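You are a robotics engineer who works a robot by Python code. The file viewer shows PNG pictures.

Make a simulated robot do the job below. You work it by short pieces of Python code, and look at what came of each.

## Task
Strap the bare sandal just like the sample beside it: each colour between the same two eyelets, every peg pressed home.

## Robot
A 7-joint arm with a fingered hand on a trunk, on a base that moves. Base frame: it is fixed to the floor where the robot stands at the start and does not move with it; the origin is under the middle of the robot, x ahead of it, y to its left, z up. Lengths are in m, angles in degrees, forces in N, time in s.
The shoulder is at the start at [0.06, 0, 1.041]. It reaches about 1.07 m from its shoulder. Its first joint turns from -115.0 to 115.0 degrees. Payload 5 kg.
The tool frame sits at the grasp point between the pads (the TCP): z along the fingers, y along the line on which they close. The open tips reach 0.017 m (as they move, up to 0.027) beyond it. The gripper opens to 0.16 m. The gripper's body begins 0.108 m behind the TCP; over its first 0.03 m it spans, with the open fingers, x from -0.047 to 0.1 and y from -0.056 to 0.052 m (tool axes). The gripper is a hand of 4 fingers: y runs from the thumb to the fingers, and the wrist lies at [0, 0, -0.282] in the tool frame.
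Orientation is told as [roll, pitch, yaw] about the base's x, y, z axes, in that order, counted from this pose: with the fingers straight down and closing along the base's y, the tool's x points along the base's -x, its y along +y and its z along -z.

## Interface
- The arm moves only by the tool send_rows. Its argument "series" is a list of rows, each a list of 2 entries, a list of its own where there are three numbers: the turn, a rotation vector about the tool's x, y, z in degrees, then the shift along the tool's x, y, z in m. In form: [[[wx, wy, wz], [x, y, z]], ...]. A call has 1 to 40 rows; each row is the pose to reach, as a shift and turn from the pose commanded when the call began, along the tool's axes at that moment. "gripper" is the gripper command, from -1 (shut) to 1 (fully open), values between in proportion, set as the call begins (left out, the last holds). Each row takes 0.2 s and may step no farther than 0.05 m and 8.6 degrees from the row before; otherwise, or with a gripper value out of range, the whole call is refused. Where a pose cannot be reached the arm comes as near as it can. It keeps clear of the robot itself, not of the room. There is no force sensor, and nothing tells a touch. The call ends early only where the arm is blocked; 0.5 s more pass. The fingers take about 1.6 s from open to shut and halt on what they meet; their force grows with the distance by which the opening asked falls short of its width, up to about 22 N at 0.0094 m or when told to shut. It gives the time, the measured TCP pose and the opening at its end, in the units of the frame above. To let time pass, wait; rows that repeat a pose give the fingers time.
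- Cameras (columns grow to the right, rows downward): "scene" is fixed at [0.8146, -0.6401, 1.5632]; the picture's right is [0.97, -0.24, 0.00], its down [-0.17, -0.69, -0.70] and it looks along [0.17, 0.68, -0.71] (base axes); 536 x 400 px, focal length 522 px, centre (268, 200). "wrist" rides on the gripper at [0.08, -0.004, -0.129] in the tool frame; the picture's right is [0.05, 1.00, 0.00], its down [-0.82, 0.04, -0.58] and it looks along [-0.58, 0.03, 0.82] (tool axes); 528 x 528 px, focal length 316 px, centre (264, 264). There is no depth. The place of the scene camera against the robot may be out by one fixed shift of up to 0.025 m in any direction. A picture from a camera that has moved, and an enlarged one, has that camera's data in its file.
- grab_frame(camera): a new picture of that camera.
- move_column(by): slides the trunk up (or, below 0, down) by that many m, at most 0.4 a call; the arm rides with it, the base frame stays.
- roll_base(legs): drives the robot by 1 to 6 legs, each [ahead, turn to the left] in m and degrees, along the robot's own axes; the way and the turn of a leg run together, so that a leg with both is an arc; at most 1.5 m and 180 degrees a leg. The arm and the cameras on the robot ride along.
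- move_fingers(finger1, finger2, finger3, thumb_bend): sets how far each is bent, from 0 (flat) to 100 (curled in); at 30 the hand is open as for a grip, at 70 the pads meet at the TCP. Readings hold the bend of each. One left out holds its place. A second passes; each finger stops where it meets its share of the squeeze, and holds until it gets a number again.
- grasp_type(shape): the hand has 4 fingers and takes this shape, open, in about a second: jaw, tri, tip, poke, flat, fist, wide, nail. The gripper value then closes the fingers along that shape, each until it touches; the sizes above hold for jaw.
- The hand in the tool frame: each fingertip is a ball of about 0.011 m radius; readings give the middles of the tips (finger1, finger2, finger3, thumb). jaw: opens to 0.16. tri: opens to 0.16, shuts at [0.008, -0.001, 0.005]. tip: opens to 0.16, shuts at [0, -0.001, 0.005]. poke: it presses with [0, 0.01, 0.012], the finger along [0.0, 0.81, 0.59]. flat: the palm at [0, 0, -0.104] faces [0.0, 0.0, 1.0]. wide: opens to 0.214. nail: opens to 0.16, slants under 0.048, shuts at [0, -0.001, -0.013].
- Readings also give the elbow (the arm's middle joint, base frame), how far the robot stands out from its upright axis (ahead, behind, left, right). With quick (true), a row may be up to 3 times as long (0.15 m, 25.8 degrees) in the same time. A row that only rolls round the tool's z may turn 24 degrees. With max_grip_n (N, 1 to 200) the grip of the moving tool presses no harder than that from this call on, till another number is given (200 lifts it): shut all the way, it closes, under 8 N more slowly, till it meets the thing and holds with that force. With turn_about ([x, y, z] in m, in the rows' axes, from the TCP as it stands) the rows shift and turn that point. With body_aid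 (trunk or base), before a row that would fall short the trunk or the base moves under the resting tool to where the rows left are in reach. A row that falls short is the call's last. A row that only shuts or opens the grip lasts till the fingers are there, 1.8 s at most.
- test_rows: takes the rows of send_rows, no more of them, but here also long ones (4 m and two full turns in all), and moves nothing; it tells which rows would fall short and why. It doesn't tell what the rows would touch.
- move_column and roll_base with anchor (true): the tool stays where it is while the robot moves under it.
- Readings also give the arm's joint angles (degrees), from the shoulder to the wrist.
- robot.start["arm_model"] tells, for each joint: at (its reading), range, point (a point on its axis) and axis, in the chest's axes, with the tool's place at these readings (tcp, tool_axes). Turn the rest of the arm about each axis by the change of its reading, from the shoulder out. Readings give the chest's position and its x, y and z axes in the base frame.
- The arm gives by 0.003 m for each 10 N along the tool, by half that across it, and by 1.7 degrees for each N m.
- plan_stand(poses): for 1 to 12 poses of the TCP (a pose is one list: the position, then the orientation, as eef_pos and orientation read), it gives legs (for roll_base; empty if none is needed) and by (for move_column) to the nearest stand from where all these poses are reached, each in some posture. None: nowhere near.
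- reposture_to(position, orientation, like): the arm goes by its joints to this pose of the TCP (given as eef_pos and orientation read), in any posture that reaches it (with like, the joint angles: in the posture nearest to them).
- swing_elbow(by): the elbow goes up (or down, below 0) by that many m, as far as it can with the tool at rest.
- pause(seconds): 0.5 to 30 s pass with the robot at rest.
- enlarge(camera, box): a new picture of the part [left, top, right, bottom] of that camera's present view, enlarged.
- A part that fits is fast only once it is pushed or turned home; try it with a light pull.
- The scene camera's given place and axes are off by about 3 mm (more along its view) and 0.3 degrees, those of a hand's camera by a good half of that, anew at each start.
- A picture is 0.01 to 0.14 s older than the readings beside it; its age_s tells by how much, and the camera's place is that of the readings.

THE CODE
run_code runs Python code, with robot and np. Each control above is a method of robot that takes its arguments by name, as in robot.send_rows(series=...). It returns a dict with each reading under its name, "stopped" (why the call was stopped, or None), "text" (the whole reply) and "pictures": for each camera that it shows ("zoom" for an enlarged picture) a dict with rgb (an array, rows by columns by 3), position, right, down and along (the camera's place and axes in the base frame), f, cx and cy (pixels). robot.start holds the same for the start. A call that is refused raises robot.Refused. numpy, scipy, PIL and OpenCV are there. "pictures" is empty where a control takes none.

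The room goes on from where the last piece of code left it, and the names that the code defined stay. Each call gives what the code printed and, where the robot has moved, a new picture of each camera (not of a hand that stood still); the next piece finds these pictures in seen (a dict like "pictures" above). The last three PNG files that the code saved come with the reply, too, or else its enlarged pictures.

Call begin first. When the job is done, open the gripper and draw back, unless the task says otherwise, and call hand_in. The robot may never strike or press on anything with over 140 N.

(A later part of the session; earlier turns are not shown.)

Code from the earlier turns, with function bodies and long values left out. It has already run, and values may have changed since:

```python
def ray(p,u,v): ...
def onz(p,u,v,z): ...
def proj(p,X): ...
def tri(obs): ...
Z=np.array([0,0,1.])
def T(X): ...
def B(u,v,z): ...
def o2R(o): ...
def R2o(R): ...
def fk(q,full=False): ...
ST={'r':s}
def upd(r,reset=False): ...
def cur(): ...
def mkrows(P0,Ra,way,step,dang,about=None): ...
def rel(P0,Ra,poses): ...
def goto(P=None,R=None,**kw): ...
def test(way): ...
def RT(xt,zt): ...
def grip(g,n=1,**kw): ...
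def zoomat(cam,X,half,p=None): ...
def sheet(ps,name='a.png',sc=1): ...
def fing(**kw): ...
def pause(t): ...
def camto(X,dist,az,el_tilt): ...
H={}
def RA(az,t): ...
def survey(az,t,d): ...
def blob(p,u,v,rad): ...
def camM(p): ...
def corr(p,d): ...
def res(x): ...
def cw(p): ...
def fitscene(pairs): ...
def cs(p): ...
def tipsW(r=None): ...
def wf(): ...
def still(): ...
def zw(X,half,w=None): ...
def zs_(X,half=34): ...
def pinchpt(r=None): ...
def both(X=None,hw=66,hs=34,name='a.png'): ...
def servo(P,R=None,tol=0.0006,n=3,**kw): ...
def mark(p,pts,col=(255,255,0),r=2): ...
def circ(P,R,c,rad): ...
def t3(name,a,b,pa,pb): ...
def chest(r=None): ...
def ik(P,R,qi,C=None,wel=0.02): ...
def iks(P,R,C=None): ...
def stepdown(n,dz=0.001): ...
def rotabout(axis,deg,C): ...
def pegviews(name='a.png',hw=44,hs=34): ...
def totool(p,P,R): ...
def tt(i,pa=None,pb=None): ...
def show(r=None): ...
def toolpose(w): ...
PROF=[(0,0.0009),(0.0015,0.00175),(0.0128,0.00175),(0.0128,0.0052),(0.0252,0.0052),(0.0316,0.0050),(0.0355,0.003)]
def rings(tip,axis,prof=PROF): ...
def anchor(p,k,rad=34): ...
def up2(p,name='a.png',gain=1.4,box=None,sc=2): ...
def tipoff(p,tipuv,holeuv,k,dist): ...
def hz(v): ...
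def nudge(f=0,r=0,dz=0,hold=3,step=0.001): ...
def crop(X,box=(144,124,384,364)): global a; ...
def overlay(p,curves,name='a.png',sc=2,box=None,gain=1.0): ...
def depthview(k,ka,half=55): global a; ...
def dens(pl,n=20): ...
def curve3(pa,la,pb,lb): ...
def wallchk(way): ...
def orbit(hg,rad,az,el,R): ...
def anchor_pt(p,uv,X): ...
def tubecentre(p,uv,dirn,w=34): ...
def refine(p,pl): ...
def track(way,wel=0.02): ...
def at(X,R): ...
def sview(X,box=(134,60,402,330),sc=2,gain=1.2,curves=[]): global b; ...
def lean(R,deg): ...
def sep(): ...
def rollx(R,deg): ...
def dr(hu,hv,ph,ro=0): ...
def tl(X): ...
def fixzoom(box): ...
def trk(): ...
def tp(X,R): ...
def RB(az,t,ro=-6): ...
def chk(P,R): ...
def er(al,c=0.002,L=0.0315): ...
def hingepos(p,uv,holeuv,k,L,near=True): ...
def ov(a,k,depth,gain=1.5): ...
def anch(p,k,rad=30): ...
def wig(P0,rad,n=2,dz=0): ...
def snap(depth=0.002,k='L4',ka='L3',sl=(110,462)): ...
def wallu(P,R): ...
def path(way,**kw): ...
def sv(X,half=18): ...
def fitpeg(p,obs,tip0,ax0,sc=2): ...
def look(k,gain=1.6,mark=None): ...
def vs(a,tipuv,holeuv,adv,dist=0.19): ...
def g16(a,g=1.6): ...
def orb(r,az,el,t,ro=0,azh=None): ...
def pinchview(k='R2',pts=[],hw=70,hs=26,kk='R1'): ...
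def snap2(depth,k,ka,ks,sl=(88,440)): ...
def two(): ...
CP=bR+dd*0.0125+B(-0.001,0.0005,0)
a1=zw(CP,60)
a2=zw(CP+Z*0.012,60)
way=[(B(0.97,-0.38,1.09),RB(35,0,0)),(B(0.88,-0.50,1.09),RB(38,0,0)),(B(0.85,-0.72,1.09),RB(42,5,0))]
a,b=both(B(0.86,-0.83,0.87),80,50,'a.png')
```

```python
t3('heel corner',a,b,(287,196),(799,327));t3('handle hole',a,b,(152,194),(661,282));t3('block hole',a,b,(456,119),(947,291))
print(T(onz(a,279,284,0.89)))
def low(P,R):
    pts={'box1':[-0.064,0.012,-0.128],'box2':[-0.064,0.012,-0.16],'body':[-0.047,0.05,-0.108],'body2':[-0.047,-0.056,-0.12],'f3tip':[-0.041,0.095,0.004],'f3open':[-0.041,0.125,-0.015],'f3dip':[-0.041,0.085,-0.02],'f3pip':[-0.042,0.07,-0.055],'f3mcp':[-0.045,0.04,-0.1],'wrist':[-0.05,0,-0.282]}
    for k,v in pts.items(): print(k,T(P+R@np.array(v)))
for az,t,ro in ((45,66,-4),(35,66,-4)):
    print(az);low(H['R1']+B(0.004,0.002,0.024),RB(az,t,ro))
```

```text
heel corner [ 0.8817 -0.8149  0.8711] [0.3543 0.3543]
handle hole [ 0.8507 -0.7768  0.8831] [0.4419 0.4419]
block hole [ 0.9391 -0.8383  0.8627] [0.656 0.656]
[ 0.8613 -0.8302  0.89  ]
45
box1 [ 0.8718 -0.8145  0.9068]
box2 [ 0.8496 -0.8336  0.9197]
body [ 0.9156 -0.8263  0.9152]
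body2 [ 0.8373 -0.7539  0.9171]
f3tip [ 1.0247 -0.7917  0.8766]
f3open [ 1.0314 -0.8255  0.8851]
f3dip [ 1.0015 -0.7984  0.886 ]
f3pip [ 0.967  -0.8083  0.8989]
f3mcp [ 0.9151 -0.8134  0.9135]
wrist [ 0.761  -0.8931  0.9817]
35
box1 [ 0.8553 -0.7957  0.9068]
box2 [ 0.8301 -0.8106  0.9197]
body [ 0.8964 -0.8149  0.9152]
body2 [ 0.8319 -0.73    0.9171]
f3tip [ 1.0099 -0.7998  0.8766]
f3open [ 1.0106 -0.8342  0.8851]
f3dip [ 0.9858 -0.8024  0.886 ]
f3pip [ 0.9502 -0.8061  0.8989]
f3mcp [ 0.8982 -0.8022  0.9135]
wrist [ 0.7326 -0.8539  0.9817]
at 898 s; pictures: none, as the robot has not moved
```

```python
way=[(B(0.88,-0.71,1.07),RB(42,20,-2)),(B(0.895,-0.71,1.05),RB(42,45,-4)),(B(0.905,-0.71,1.02),RB(42,66,-4))]
track(way)
path(way[:2],step=0.015,dang=4,hold=1)
path(way[2:],step=0.015,dang=4,hold=1)
path([(B(0.91,-0.705,0.975),RB(42,66,-4))],step=0.008,hold=3)
P,R=cur();a=zw(P+R@np.array([-0.015,0,0.01]),100);b=zs_(P+B(0.01,0,-0.03),60);sheet([a,b])
```

```text
13.0 42.0 [ 24.   13.2   0.  111.8  -1.1  58.3  -0.2] 0.0
20.0 42.0 [ 26.4  13.9   0.  114.3  11.5  52.7  -9. ] 0.0
28.0 42.0 [ 30.3  14.5   0.  117.5  26.5  50.4 -23.2] 0.0
37.0 42.0 [ 34.1  16.3   0.  120.3  40.8  51.3 -39.1] 0.0
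45.0 42.0 [ 37.5  19.2   0.  122.4  52.7  55.5 -54.8] 0.0
52.0 42.0 [ 40.2  23.4   0.  123.3  59.6  61.4 -67.1] 0.0
59.0 42.0 [ 42.4  28.3   0.  123.5  63.8  68.5 -78.1] 0.0
66.0 42.0 [ 44.2  33.8   0.  122.9  65.8  76.6 -87.7] 0.0
t 900.4 uvz [ 0.8923 -0.7092  1.0494] ori [3.5, 44.7, -114.0] gap 0.0 stop None q [11.8, 21.3, -29.1, 122.6, 56.4, 65.8, -61.3] | cmd-meas [ 2.6569 -0.7955  0.6   ] 0.49
    elbow [ 0.5502 -0.6117  1.528 ]
t 902.3 uvz [ 0.9013 -0.7069  1.0211] ori [3.1, 65.9, -114.4] gap 0.0 stop None q [27.2, 35.1, -19.2, 123.4, 66.6, 88.6, -91.9] | cmd-meas [ 3.6999 -3.0875 -1.1   ] 0.39
    elbow [ 0.6051 -0.6868  1.475 ]
t 904.4 uvz [ 0.9071 -0.7034  0.9759] ori [4.0, 66.1, -113.5] gap 0.0 stop None q [27.2, 41.3, -18.1, 122.2, 70.1, 89.3, -97.4] | cmd-meas [ 2.9198 -1.6074 -0.9   ] 0.1
    elbow [ 0.6337 -0.7006  1.4472]
at 905 s; pictures: scene, wrist, a.png
```

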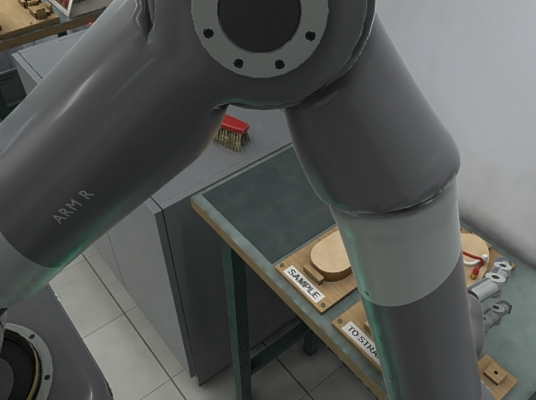

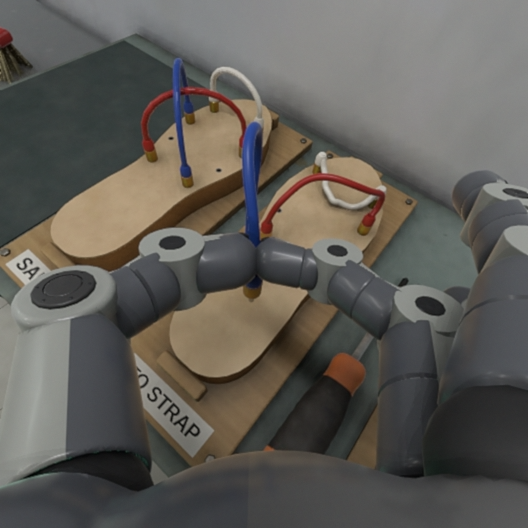

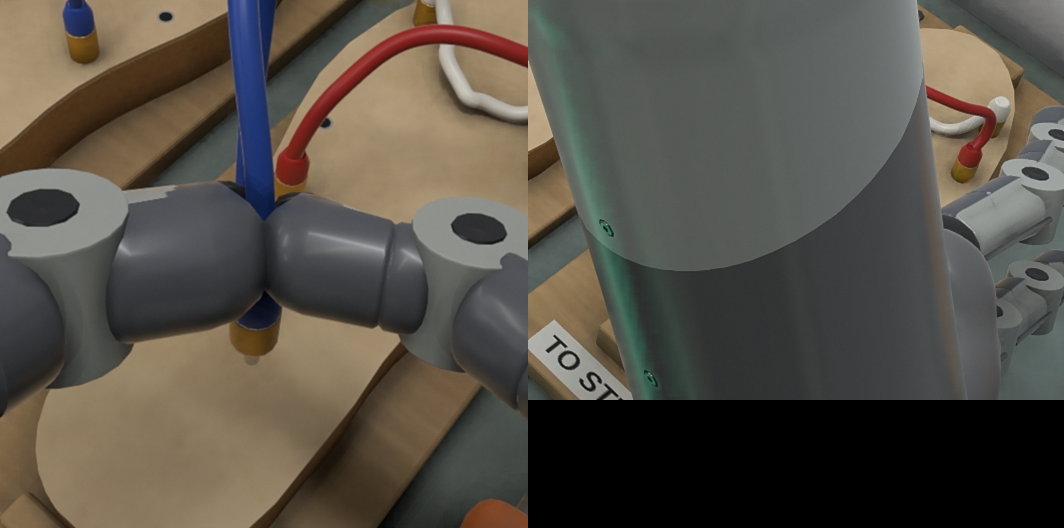

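```python
path([(B(0.913,-0.706,0.955),RB(42,66,-4))],step=0.003,hold=2,quiet=True);w1=wf()
path([(B(0.918,-0.711,0.942),RB(42,66,-4))],step=0.003,hold=3);w2=wf()
sheet([w1,w2])
```

```text
t 908.3 uvz [ 0.9154 -0.7094  0.9416] ori [4.0, 66.1, -113.5] gap 0.0 stop None q [28.3, 46.8, -16.7, 119.1, 71.7, 89.6, -99.9] | cmd-meas [ 2.5586 -1.5991  0.4   ] 0.1
    elbow [ 0.6509 -0.7118  1.4162]
at 908 s; pictures: scene, wrist, a.png
```

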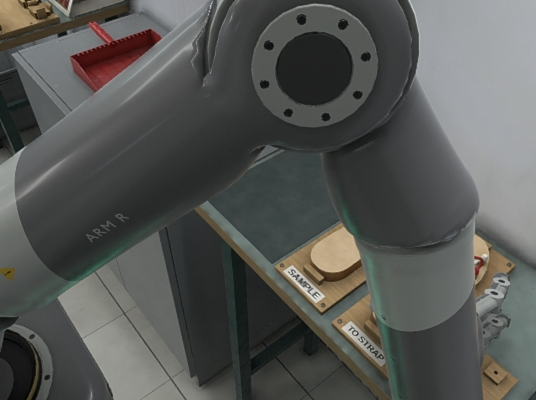

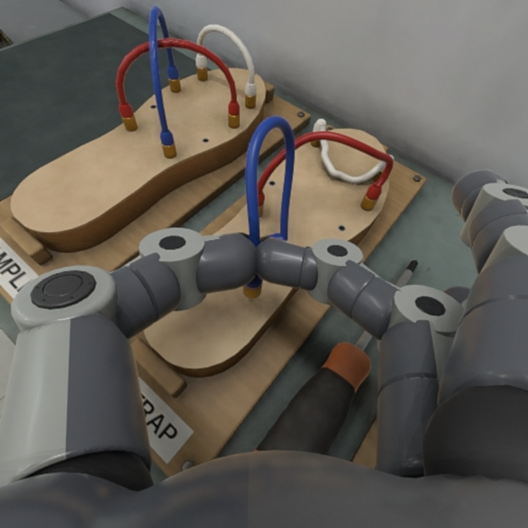

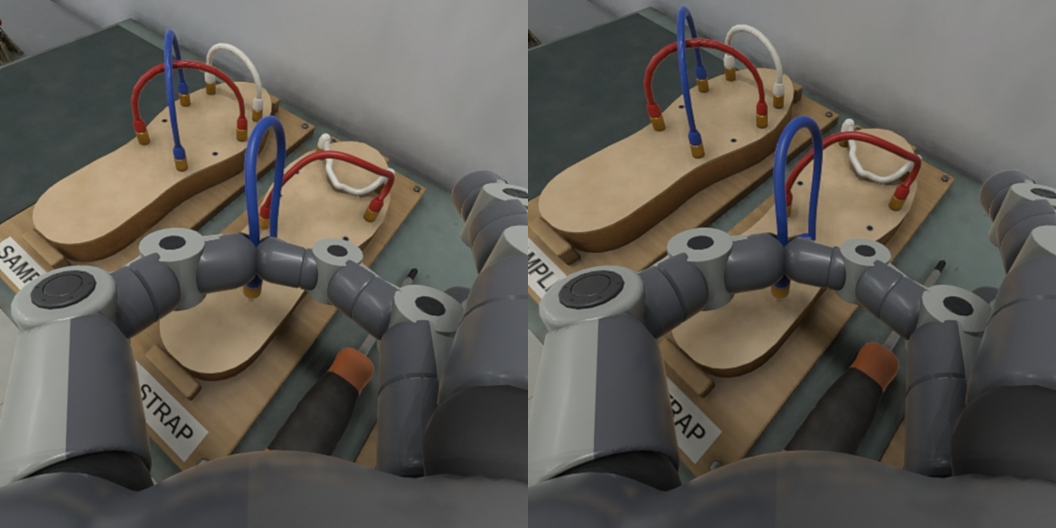

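```python
path([(B(0.945,-0.718,0.942),RB(42,66,-4))],step=0.003,hold=2,quiet=True);w1=wf()
path([(B(0.968,-0.718,0.942),RB(42,66,-4))],step=0.003,hold=3);w2=wf()
sheet([w1,w2])
```

```text
t 913.1 uvz [ 0.9665 -0.7162  0.9419] ori [4.0, 66.0, -113.7] gap 0.0 stop None q [25.7, 49.4, -16.4, 111.4, 74.2, 87.5, -93.4] | cmd-meas [ 1.4771 -1.8041  0.1   ] 0.2
    elbow [ 0.667  -0.7103  1.4027]
at 913 s; pictures: scene, wrist, a.png
```

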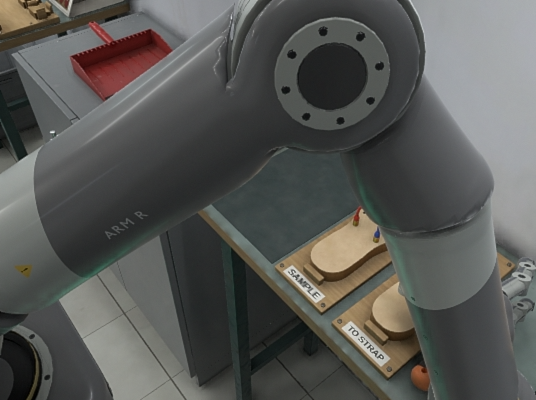

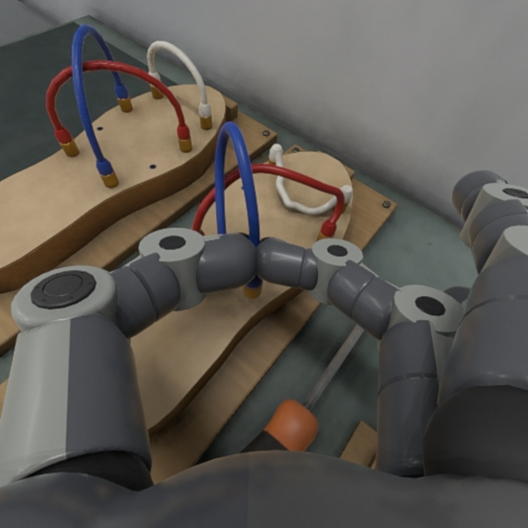

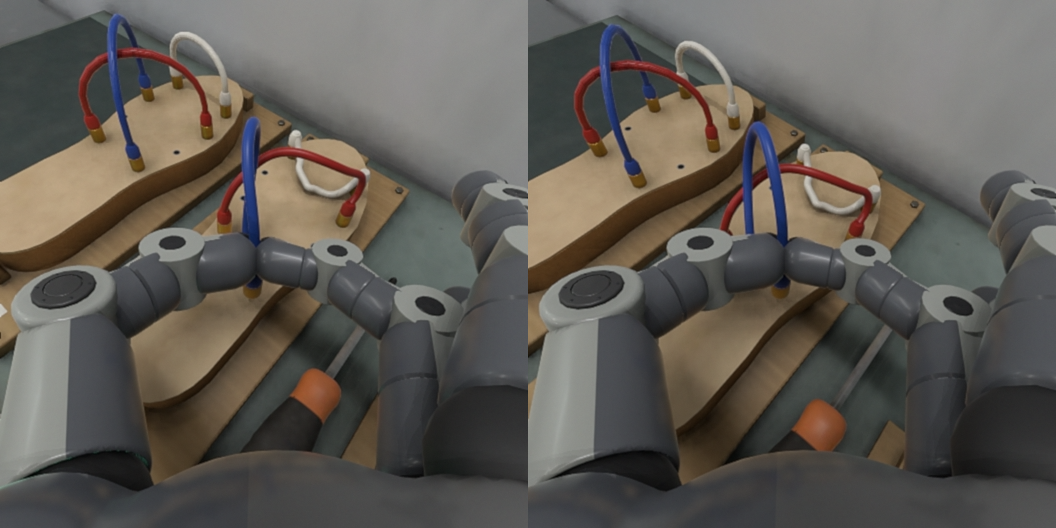

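```python
bx=[208,262,296,350]
a=fixzoom(bx);print(proj(a,H['R1']));
nudge(f=4,r=0,dz=0);a2=fixzoom(bx);print(proj(a2,H['R1']));sheet([g16(a),g16(a2)]);show()
```

```text
[269.189  179.7574]
[265.1181 222.1056]
t 914.6 uvz [ 0.97   -0.7137  0.9425] ori [4.0, 66.0, -113.5] gap 0.0 stop None q [25.3, 49.3, -16.3, 111.4, 74.6, 87.1, -93.1] | cmd-meas [ 1.169  -1.8185 -0.5   ] 0.0
    elbow [ 0.6657 -0.7043  1.4022]
at 915 s; pictures: scene, wrist, a.png
```

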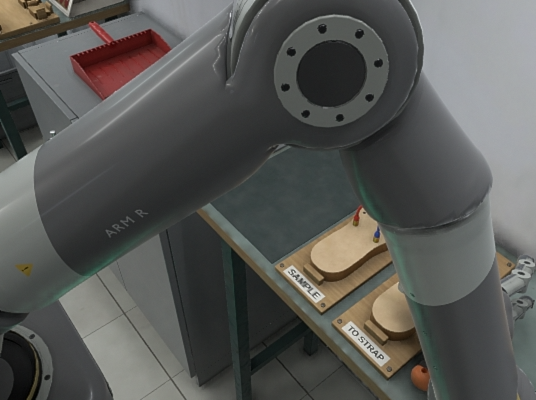

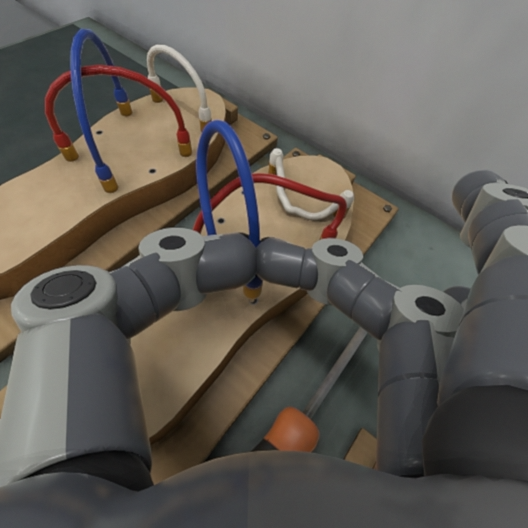

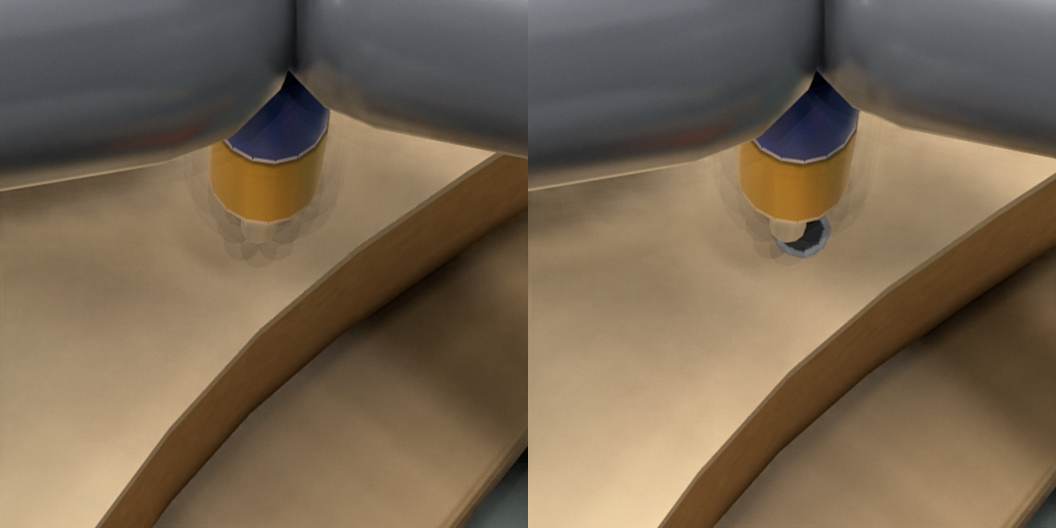

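```python
vs(a2,(257,235),(275,232),0.003);a=fixzoom(bx);i1=g16(a)
vs(a,(257,235),(257,235),0.003);a=fixzoom(bx);sheet([i1[100:364,125:389],g16(a)[100:364,125:389]],sc=2);show()
```

```text
t 916.8 uvz [ 0.9722 -0.7143  0.9379] ori [4.0, 66.0, -113.5] gap 0.0 stop None q [25.3, 50.2, -16.1, 110.6, 74.9, 87.0, -93.1] | cmd-meas [ 2.2632 -0.9954 -1.1795] 0.0
    elbow [ 0.6704 -0.7067  1.399 ]
at 917 s; pictures: scene, wrist, a.png
```

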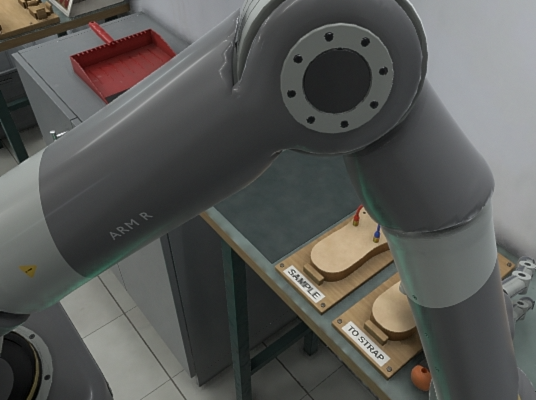

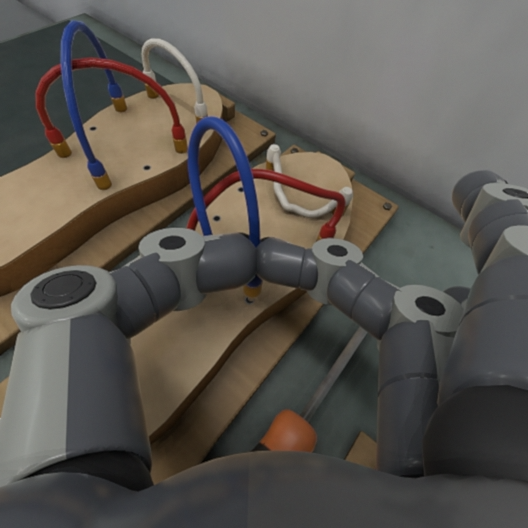

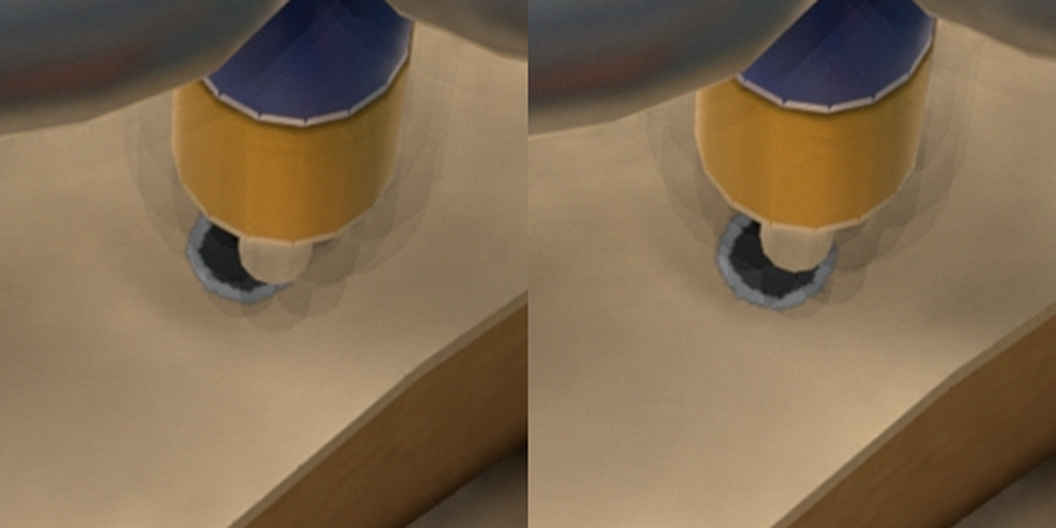

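```python
ims=[]
vs(a,(258.5,226),(249.5,227.5),0.0);a=fixzoom(bx);ims.append(g16(a)[100:364,170:346])
for i in range(2):
    nudge(dz=-1.5);a=fixzoom(bx);ims.append(g16(a)[100:364,170:346]);print(ST['r']['eef_pos'][2],round((ST['r']['eef_pos'][2]-ST['P'][2])*1000,1))
sheet(ims,sc=2);show()
```

```text
0.9355 0.4
0.936 2.4
t 919.9 uvz [ 0.9719 -0.7112  0.936 ] ori [4.0, 66.0, -113.5] gap 0.0 stop None q [25.4, 50.4, -15.9, 110.8, 75.2, 87.0, -93.6] | cmd-meas [ 1.9189 -3.5266 -2.3742] 0.0
    elbow [ 0.6724 -0.7082  1.3984]
at 920 s; pictures: scene, wrist, a.png
```

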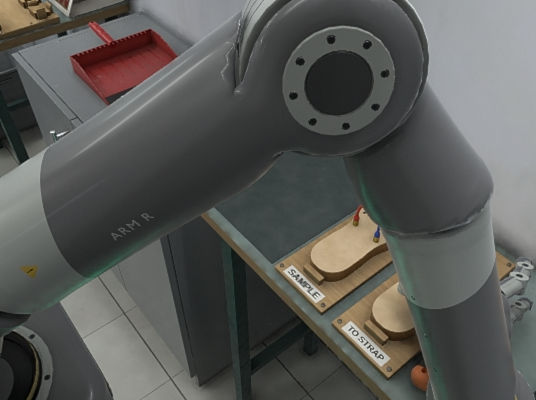

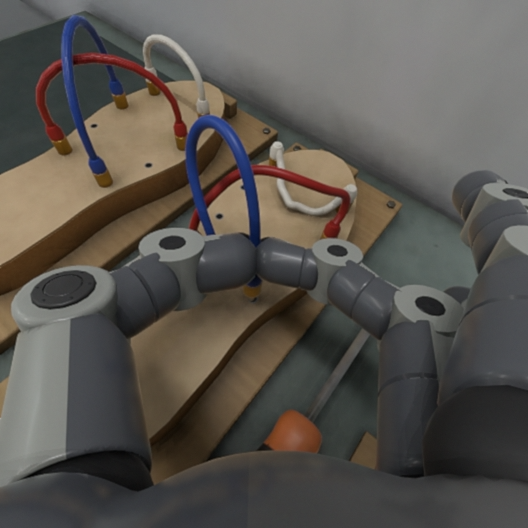

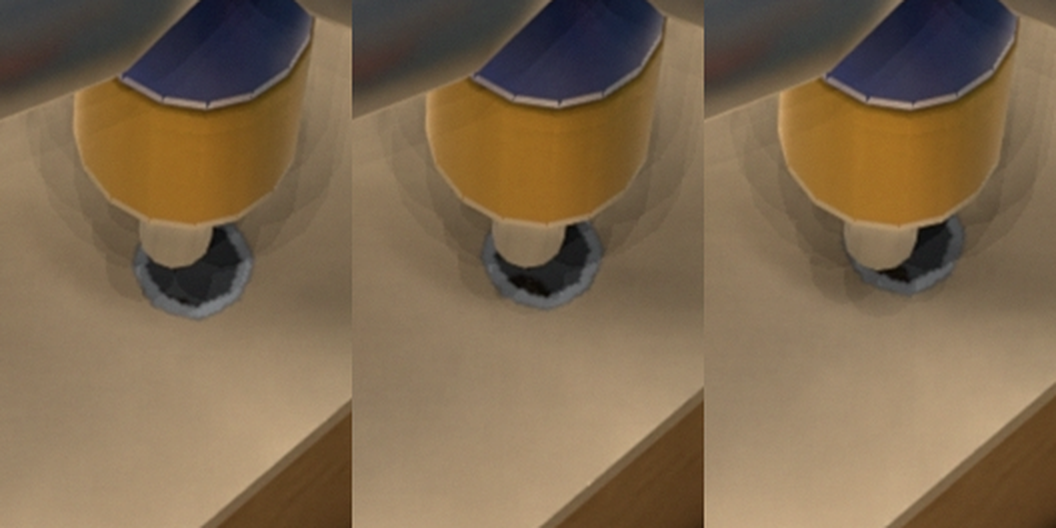

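```python
ims=[]
nudge(r=1.0,f=0.7);a=fixzoom(bx);ims.append(g16(a)[100:364,170:346])
for i in range(2):
    nudge(dz=-1.2);a=fixzoom(bx);ims.append(g16(a)[100:364,170:346]);print(ST['r']['eef_pos'][2],round((ST['r']['eef_pos'][2]-ST['P'][2])*1000,1))
sheet(ims,sc=2);show()
```

```text
0.9338 1.4
0.9307 -0.5
t 923.2 uvz [ 0.9728 -0.7154  0.9307] ori [4.0, 66.0, -113.5] gap 0.0 stop None q [25.5, 51.0, -15.8, 110.3, 75.3, 87.0, -93.6] | cmd-meas [2.1739 0.3864 0.5258] 0.0
    elbow [ 0.6754 -0.7111  1.3954]
at 923 s; pictures: scene, wrist, a.png
```

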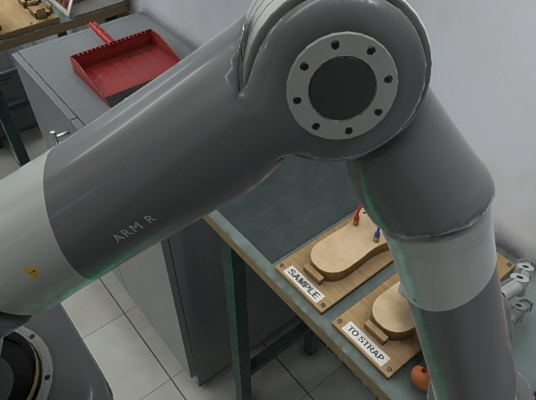

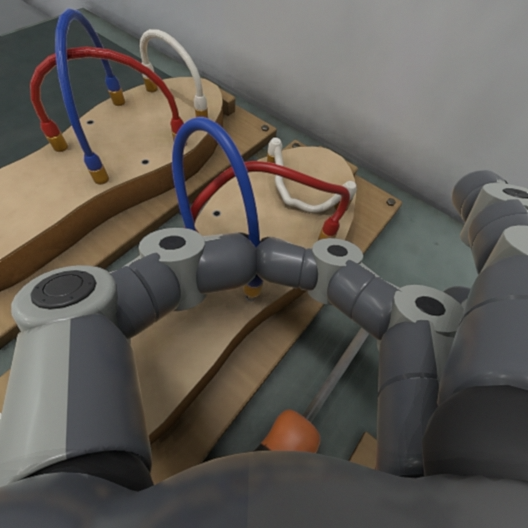

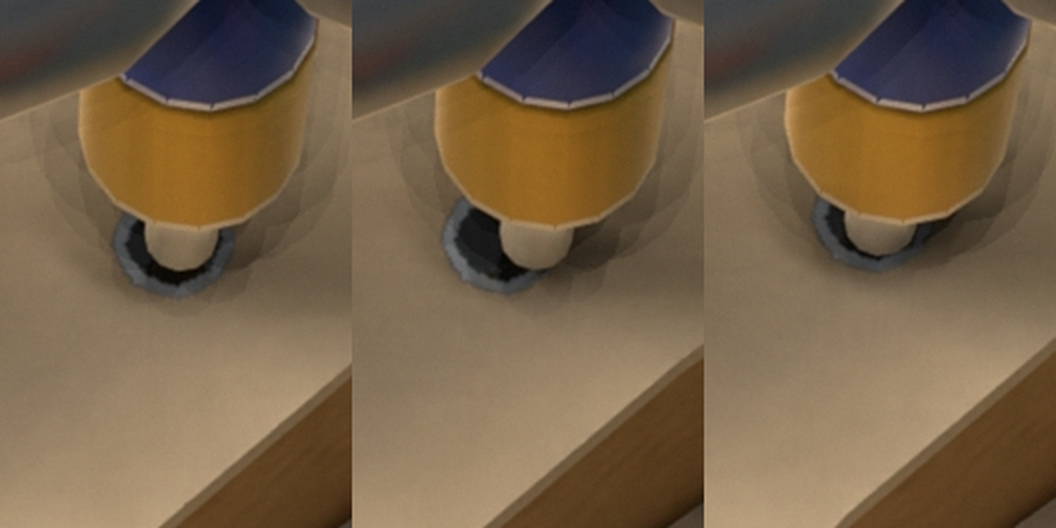

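```python
ims=[]
def snap3(depth,k,ka,crop=(100,364,170,346)):
    w=wf();z0=zw(H[ka],44,w);z1=anch(z0,ka,30);sh=z1['position']-z0['position']
    a=fixzoom(bx);a['position']=a['position']+sh
    ims.append(overlay(a,rings(H[k]-Z*depth,Z,[(depth,0.0031)]+PROF[3:5]),name=None,sc=2,gain=1.5,box=(crop[2],crop[0],crop[3],crop[1])))
    print('z',ST['r']['eef_pos'][2],'lag',round((ST['r']['eef_pos'][2]-ST['P'][2])*1000,1),'shift',(T(sh)*1000).round(1),'tcp-hole',(T(cur()[0]+sh-H[k])*1000).round(1))
cr=(60,324,170,346)
snap3(0.0,'R1','L2',cr)
nudge(dz=-1.5,f=0.3);snap3(0.0015,'R1','L2',cr)
nudge(dz=-1.5);snap3(0.003,'R1','L2',cr)
sheet(ims)
```

```text
z 0.9307 lag -0.5 shift [1.4 1.5 0. ] tcp-hole [ 7.2 -0.9 41.8]
z 0.9296 lag -0.1 shift [1.8 2.2 0. ] tcp-hole [ 8.4  2.7 40.7]
z 0.9283 lag 0.1 shift [0.9 0.4 0. ] tcp-hole [ 7.7  0.4 39.4]
at 925 s; pictures: scene, wrist, a.png
```

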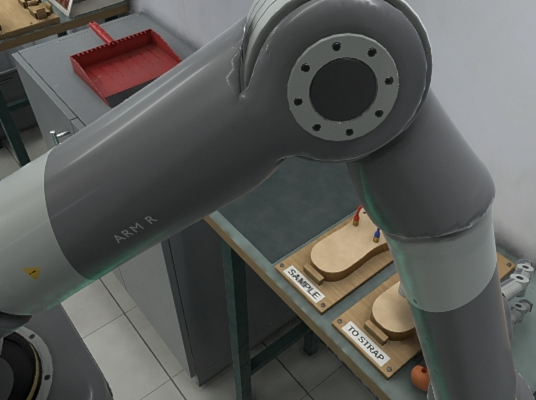

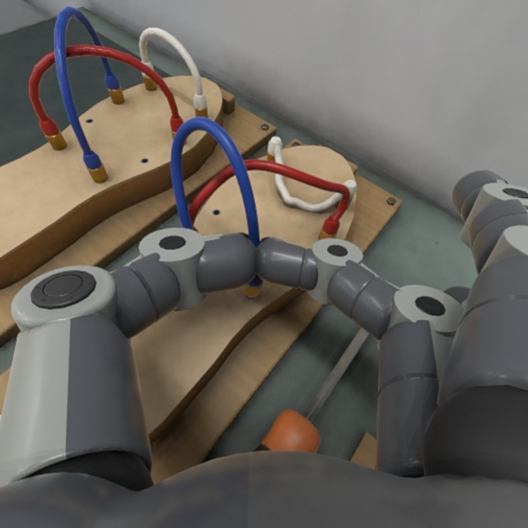

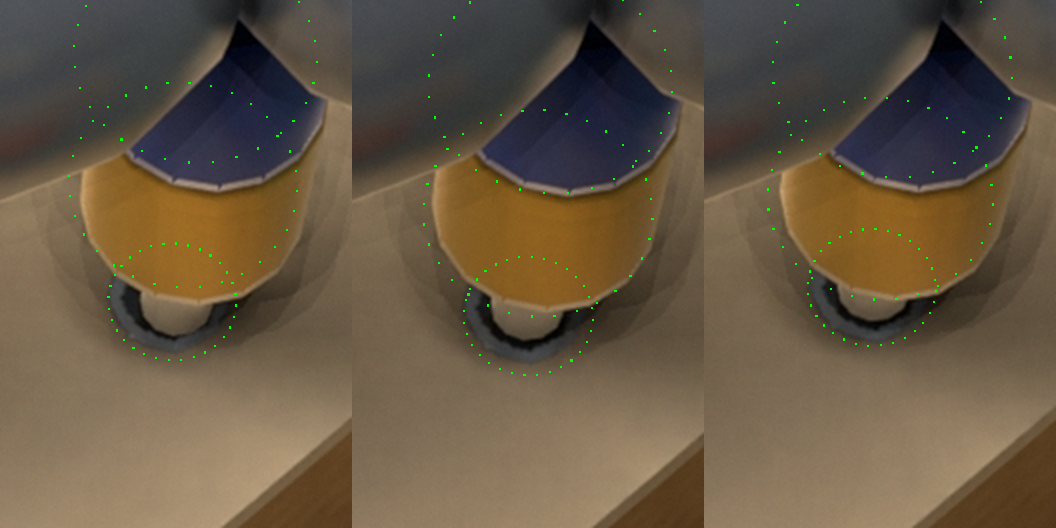

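```python
grip(-1,1,max_grip_n=18)
ims=[]
nudge(r=-0.8,f=0.3)
for d in (0.006,0.008,0.0105):
    stepdown(2,0.0017);snap3(d,'R1','L2',cr)
sheet(ims)
```

```text
grip -1 gap 0.0 bend [27.0, 76.0, 15.0, 85.0] tips [[0.0305, 0.0946, 0.004], [0.0002, 0.0056, -0.0112], [-0.0297, 0.1082, -0.0008], [0.0001, -0.0138, -0.0127]] None
[ 0.975  -0.714   0.9265] [ 0.9725 -0.7127  0.9272] 0.7 [4.0, 66.0, -113.5] [[0.2, 5.6, -11.2], [0.1, -13.8, -12.7]]
[ 0.975  -0.714   0.9248] [ 0.9734 -0.7133  0.9269] 2.1 [4.0, 66.0, -113.5] [[0.2, 5.6, -11.2], [0.1, -13.8, -12.7]]
z 0.9269 lag 2.1 shift [0.5 0.7 0. ] tcp-hole [ 6.8  0.4 38. ]
[ 0.975  -0.714   0.9231] [ 0.9724 -0.7129  0.9247] 1.6 [4.0, 65.9, -113.5] [[0.2, 5.6, -11.2], [0.1, -13.8, -12.7]]
[ 0.975  -0.714   0.9214] [ 0.9731 -0.7126  0.9241] 2.7 [4.0, 66.0, -113.5] [[0.2, 5.6, -11.2], [0.1, -13.8, -12.7]]
z 0.9241 lag 2.7 shift [0.7 0.7 0. ] tcp-hole [ 6.8  1.1 35.2]
[ 0.975  -0.714   0.9197] [ 0.9721 -0.7133  0.9231] 3.4 [4.0, 66.0, -113.5] [[0.2, 5.6, -11.2], [0.1, -13.8, -12.7]]
[ 0.975 -0.714  0.918] [ 0.9741 -0.7119  0.9201] 2.1 [4.0, 66.1, -113.7] [[0.2, 5.8, -10.1], [0.0, -14.6, -13.1]]
z 0.9201 lag 2.1 shift [0.8 1.4 0. ] tcp-hole [ 7.9  2.5 31.2]
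at 932 s; pictures: scene, wrist, a.png
```

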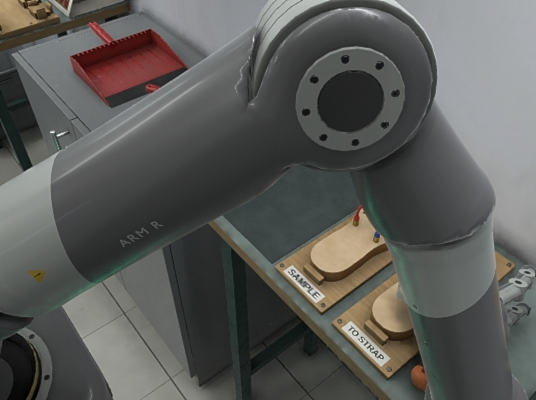

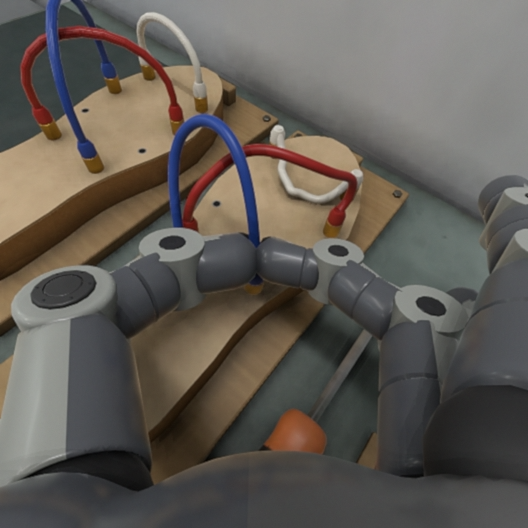

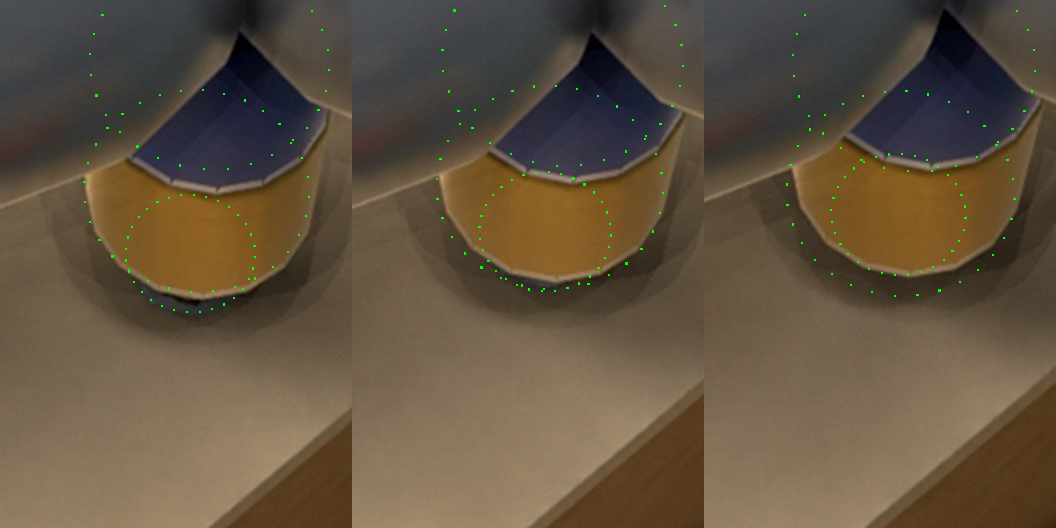

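```python
ims=[]
for d in (0.0128,0.0128,0.0128):
    stepdown(3,0.0012);snap3(d,'R1','L2',cr)
sheet(ims)
```

```text
[ 0.975  -0.714   0.9168] [ 0.9733 -0.7126  0.9193] 2.5 [4.0, 66.1, -113.7] [[0.3, 5.9, -10.2], [0.3, -14.3, -13.2]]
[ 0.975  -0.714   0.9156] [ 0.9745 -0.7124  0.9187] 3.1 [4.1, 66.0, -113.6] [[-0.4, 5.0, -10.7], [0.3, -14.3, -13.2]]
[ 0.975  -0.714   0.9144] [ 0.9746 -0.7126  0.9182] 3.8 [4.1, 66.1, -113.6] [[-0.4, 5.0, -10.7], [0.3, -14.3, -13.2]]
z 0.9182 lag 3.8 shift [0.7 1.3 0. ] tcp-hole [ 8.2  1.6 29.3]
[ 0.975  -0.714   0.9132] [ 0.9743 -0.7128  0.9177] 4.5 [4.0, 66.1, -113.7] [[-0.4, 5.0, -10.7], [0.3, -14.3, -13.2]]
[ 0.975 -0.714  0.912] [ 0.9744 -0.7129  0.9173] 5.3 [4.0, 66.1, -113.7] [[-0.4, 5.0, -10.7], [0.3, -14.3, -13.2]]
[ 0.975  -0.714   0.9108] [ 0.9739 -0.711   0.9176] 6.8 [4.1, 66.1, -113.5] [[-0.4, 5.0, -10.7], [0.3, -14.3, -13.2]]
z 0.9176 lag 6.8 shift [0.1 0.5 0. ] tcp-hole [ 7.   2.4 28.7]
[ 0.975  -0.714   0.9096] [ 0.9745 -0.712   0.9169] 7.3 [4.1, 66.1, -113.5] [[-0.4, 5.0, -10.7], [0.3, -14.3, -13.2]]
[ 0.975  -0.714   0.9084] [ 0.9748 -0.7118  0.9166] 8.2 [4.1, 66.1, -113.5] [[-0.4, 5.0, -10.7], [0.3, -14.3, -13.2]]
[ 0.975  -0.714   0.9072] [ 0.975  -0.712   0.9113] 4.1 [4.0, 66.2, -113.7] [[-0.4, 5.0, -10.7], [0.3, -14.3, -13.2]]
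z 0.9113 lag 4.1 shift [1.3 1.3 0. ] tcp-hole [ 9.2  2.2 22.4]
at 939 s; pictures: scene, wrist, a.png
```

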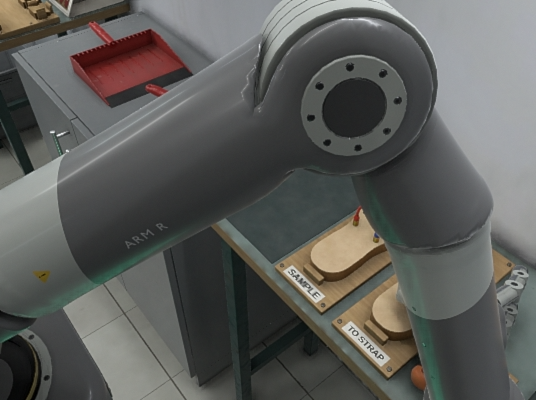

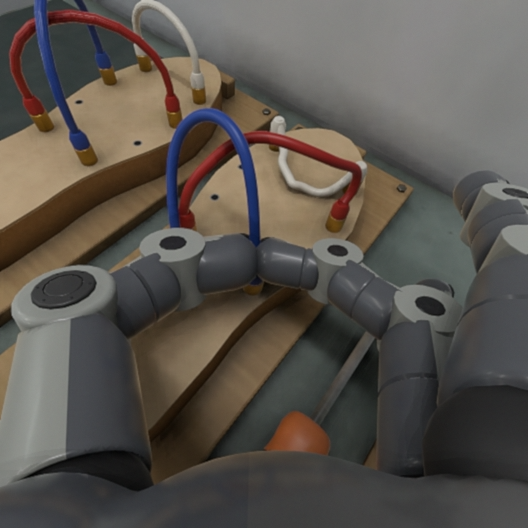

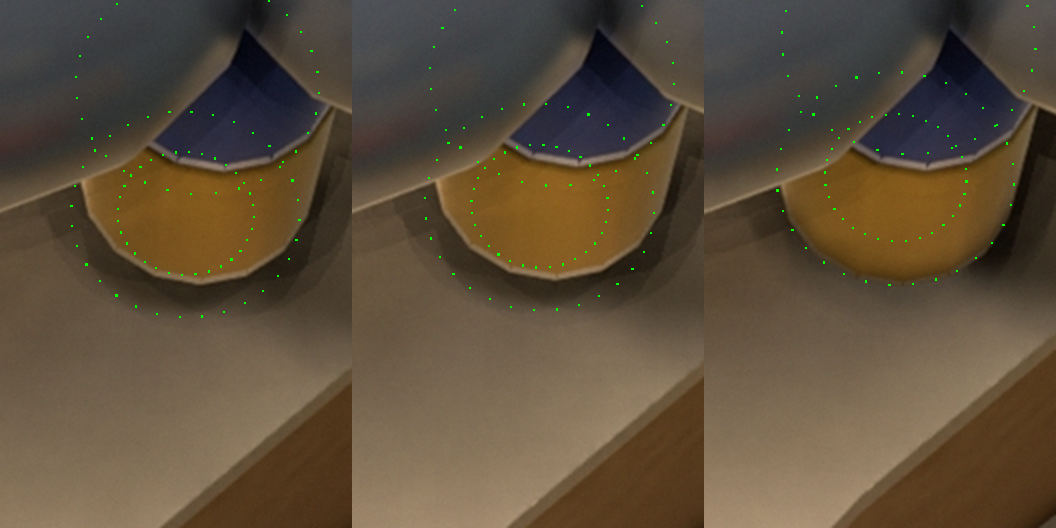

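```python
stepdown(1,0.001)
nudge(dz=9,f=-1.5,step=0.002)
grip(-1,3,max_grip_n=2)
nudge(dz=18,f=2,step=0.0015,hold=2)
a1=zw(H['R1']+Z*0.015,60)
grip(-0.8,6)
nudge(f=-25,dz=12,step=0.004,hold=3)
w1=wf();sheet([g16(a1,1.3),w1]);show()
```

```text
[ 0.975  -0.714   0.9062] [ 0.9751 -0.712   0.911 ] 4.8 [4.0, 66.2, -113.7] [[-0.2, 5.9, -11.0], [0.3, -14.3, -13.2]]
grip -1 gap 0.0 bend [21.0, 75.0, 21.0, 61.0] tips [[0.0303, 0.1016, 0.0011], [-0.0002, 0.006, -0.0099], [-0.0291, 0.1023, 0.0008], [0.0001, -0.0153, -0.0133]] None
grip -0.8 gap 0.0137 bend [1.0, 71.0, 2.0, 57.0] tips [[0.03, 0.1248, -0.0144], [0.0, 0.0175, -0.0125], [-0.0302, 0.1241, -0.0146], [-0.0001, -0.0202, -0.0138]] None
t 950.1 uvz [ 0.9552 -0.7288  0.9457] ori [4.0, 66.0, -113.7] gap 0.0137 stop None q [26.9, 48.8, -17.2, 112.0, 72.0, 89.0, -94.1] | cmd-meas [ 0.5741 -0.4236 -0.4742] 0.2
    elbow [ 0.6603 -0.7128  1.4054]
at 950 s; pictures: scene, wrist, a.png
```

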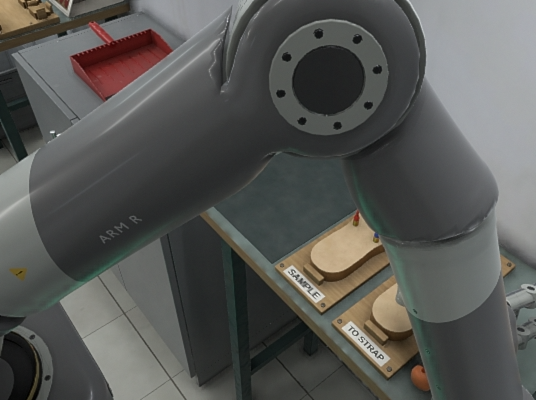

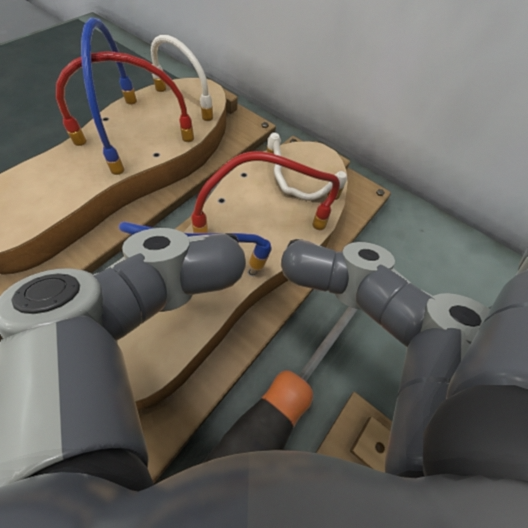

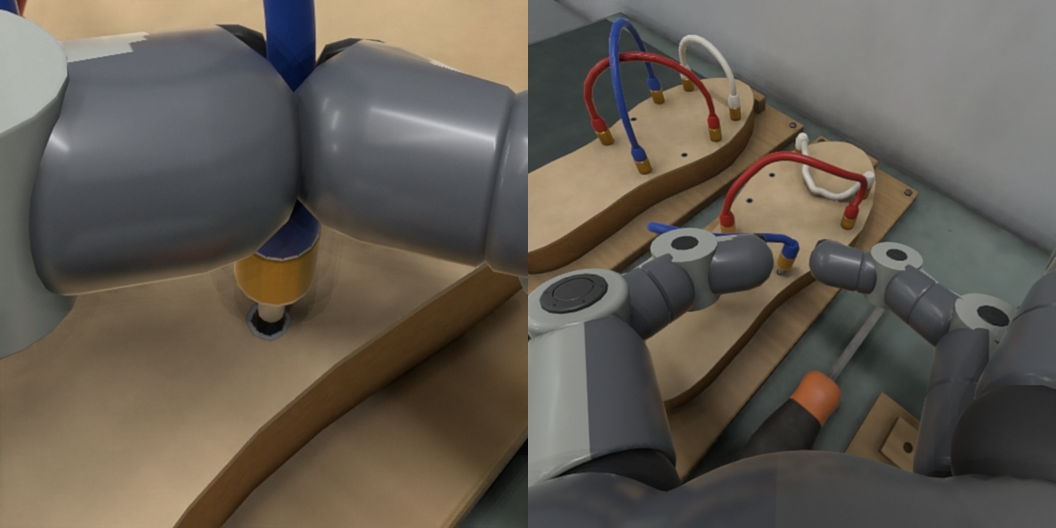

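```python
path([(ST['P']+B(-0.01,-0.01,0.07),ST['R'])],step=0.01,quiet=True)
path([(B(0.93,-0.72,1.04),RB(35,40,0)),(B(0.91,-0.70,1.04),RB(15,10,0)),(B(0.905,-0.69,1.02),RB(10,0,0))],step=0.015,dang=5,hold=2)
a,b=both(B(0.955,-0.68,0.90),70,32,'a.png')
```

```text
t 956.2 uvz [ 0.9048 -0.6886  1.02  ] ori [-0.2, -0.1, -145.8] gap 0.0137 stop None q [-26.4, 35.8, -53.1, 102.8, 14.2, 69.1, 21.5] | cmd-meas [ 0.1978 -1.3824  0.    ] 0.37
    elbow [ 0.6216 -0.4793  1.4787]
at 956 s; pictures: scene, wrist, a.png
```

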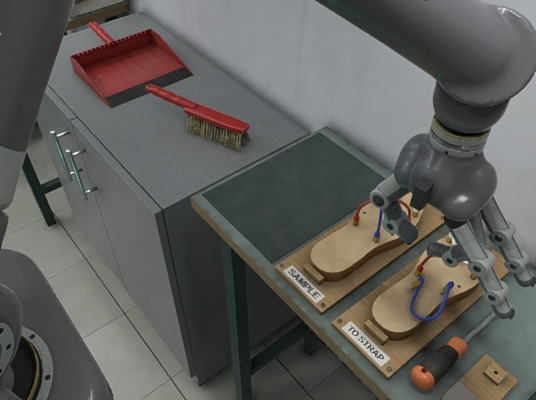

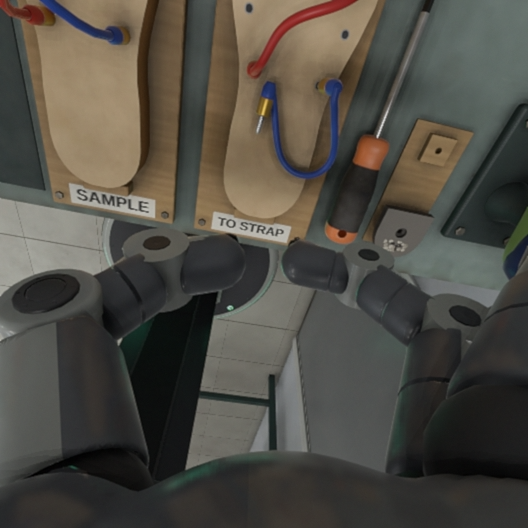

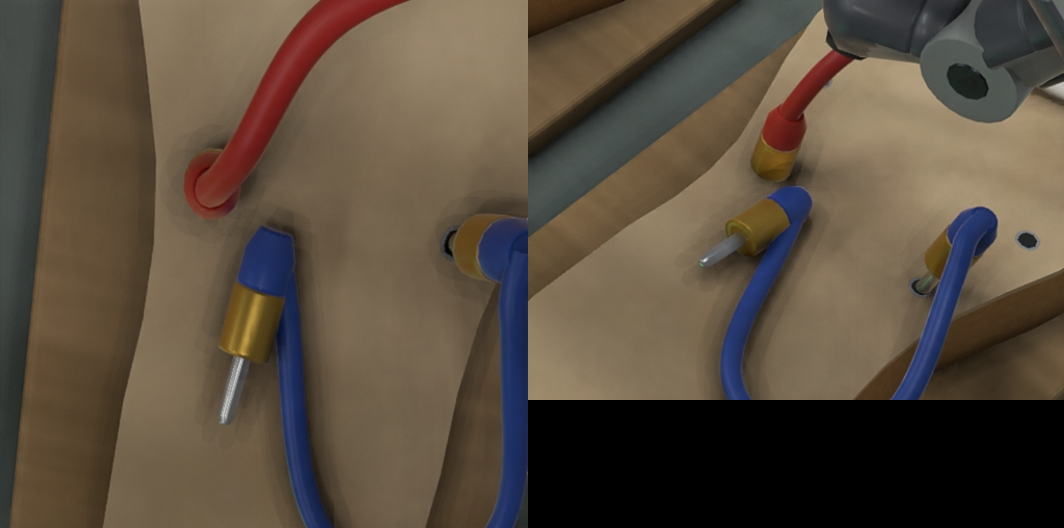

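```python
ST['r']=robot.grasp_type(shape='tip');grip(-0.72,8,max_grip_n=8)
path([(B(0.955,-0.718,0.985),RB(10,0,0))],step=0.012,hold=2)
a,b=both(B(0.967,-0.715,0.905),50,24,'a.png')
```

```text
grip -0.72 gap 0.0225 bend [3.0, 65.0, 1.0, 64.0] tips [[0.0299, 0.122, -0.0118], [0.0005, 0.0203, 0.0058], [-0.0299, 0.1247, -0.0146], [0.0003, -0.025, 0.0036]] None
t 963.2 uvz [ 0.9549 -0.7161  0.9828] ori [-0.2, -0.1, -145.8] gap 0.0225 stop None q [-17.8, 45.0, -48.1, 92.3, 17.8, 70.9, 19.2] | cmd-meas [ 0.0717 -1.923   2.2   ] 0.37
    elbow [ 0.6726 -0.4976  1.4334]
at 963 s; pictures: scene, wrist, a.png
```

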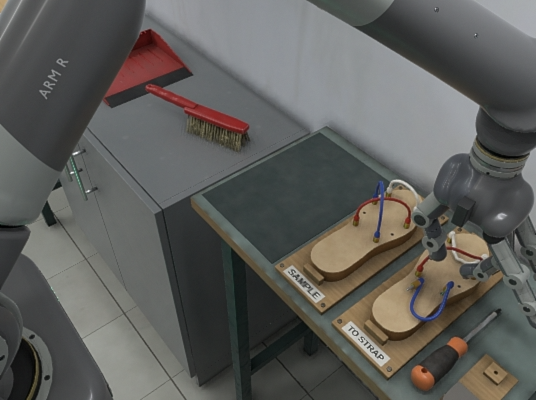

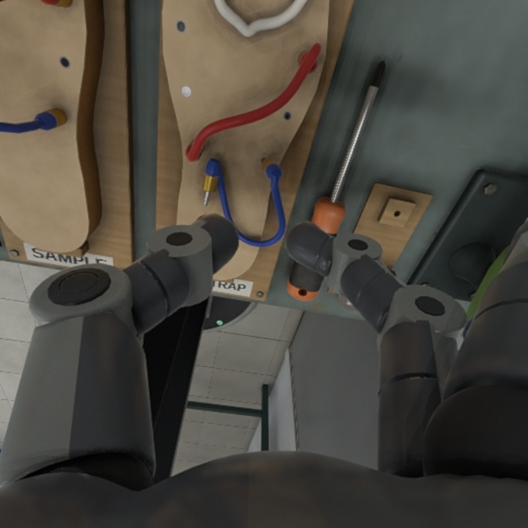

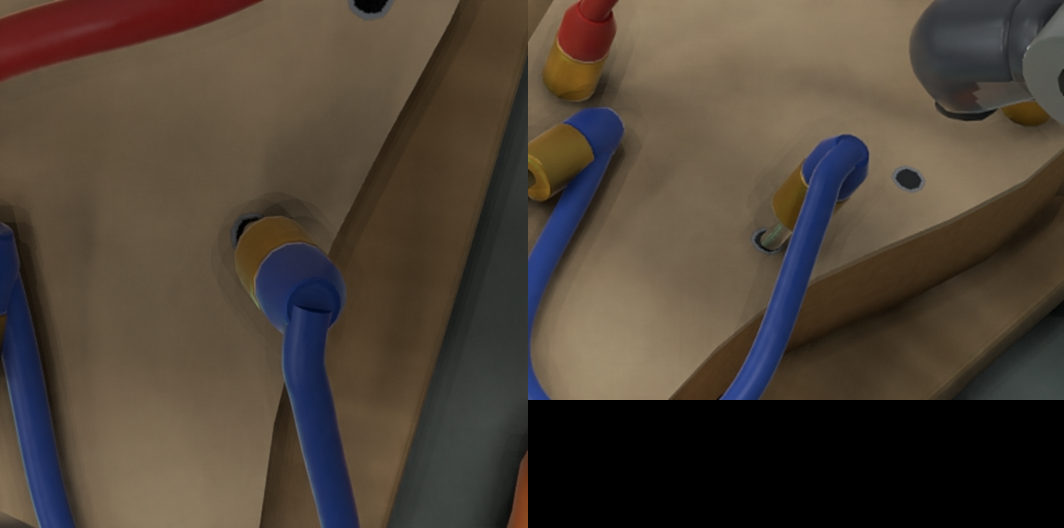

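```python
top=t3('top',a,b,(312,302),(846,150));print('R2',T(onz(b,908-528,179,0.889)))
ax1=top-H['R1'];print(T(ax1)*1000);ax1/=np.linalg.norm(ax1)
CP=top-ax1*0.0075
GO=np.array([0,-0.0022,0.005]);Rg=RB(38,0,0)
off0=B(0.0005,-0.002,0)
path([(at(CP+Z*0.06,Rg)[0]+off0,Rg),(at(CP+Z*0.02,Rg)[0]+off0,Rg)],step=0.008,hold=1,quiet=True)
path([(at(CP,Rg)[0]+off0,Rg)],step=0.003,hold=3)
peg=[top-ax1*h for h in np.linspace(0,0.03,5)]
a,b=pinchview('R2',peg,kk='R2');print(T(CP))
```

```text
top [ 0.9694 -0.7195  0.9225] [0.5411 0.5411]
R2 [ 0.999  -0.7206  0.889 ]
[ 2.41   -6.5167 33.5151]
t 967.6 uvz [ 0.9699 -0.7214  0.9201] ori [-0.3, 0.0, -117.9] gap 0.0225 stop None q [-10.7, 49.0, -38.1, 89.9, 18.1, 63.3, -4.1] | cmd-meas [ 0.8844 -0.4187  0.0185] 0.5
    elbow [ 0.6968 -0.5271  1.4096]
shift [-0.0477  0.9558  0.    ] pinch [ 0.9688 -0.7189  0.9154]
[ 0.9689 -0.718   0.9151]
at 968 s; pictures: scene, wrist, a.png
```

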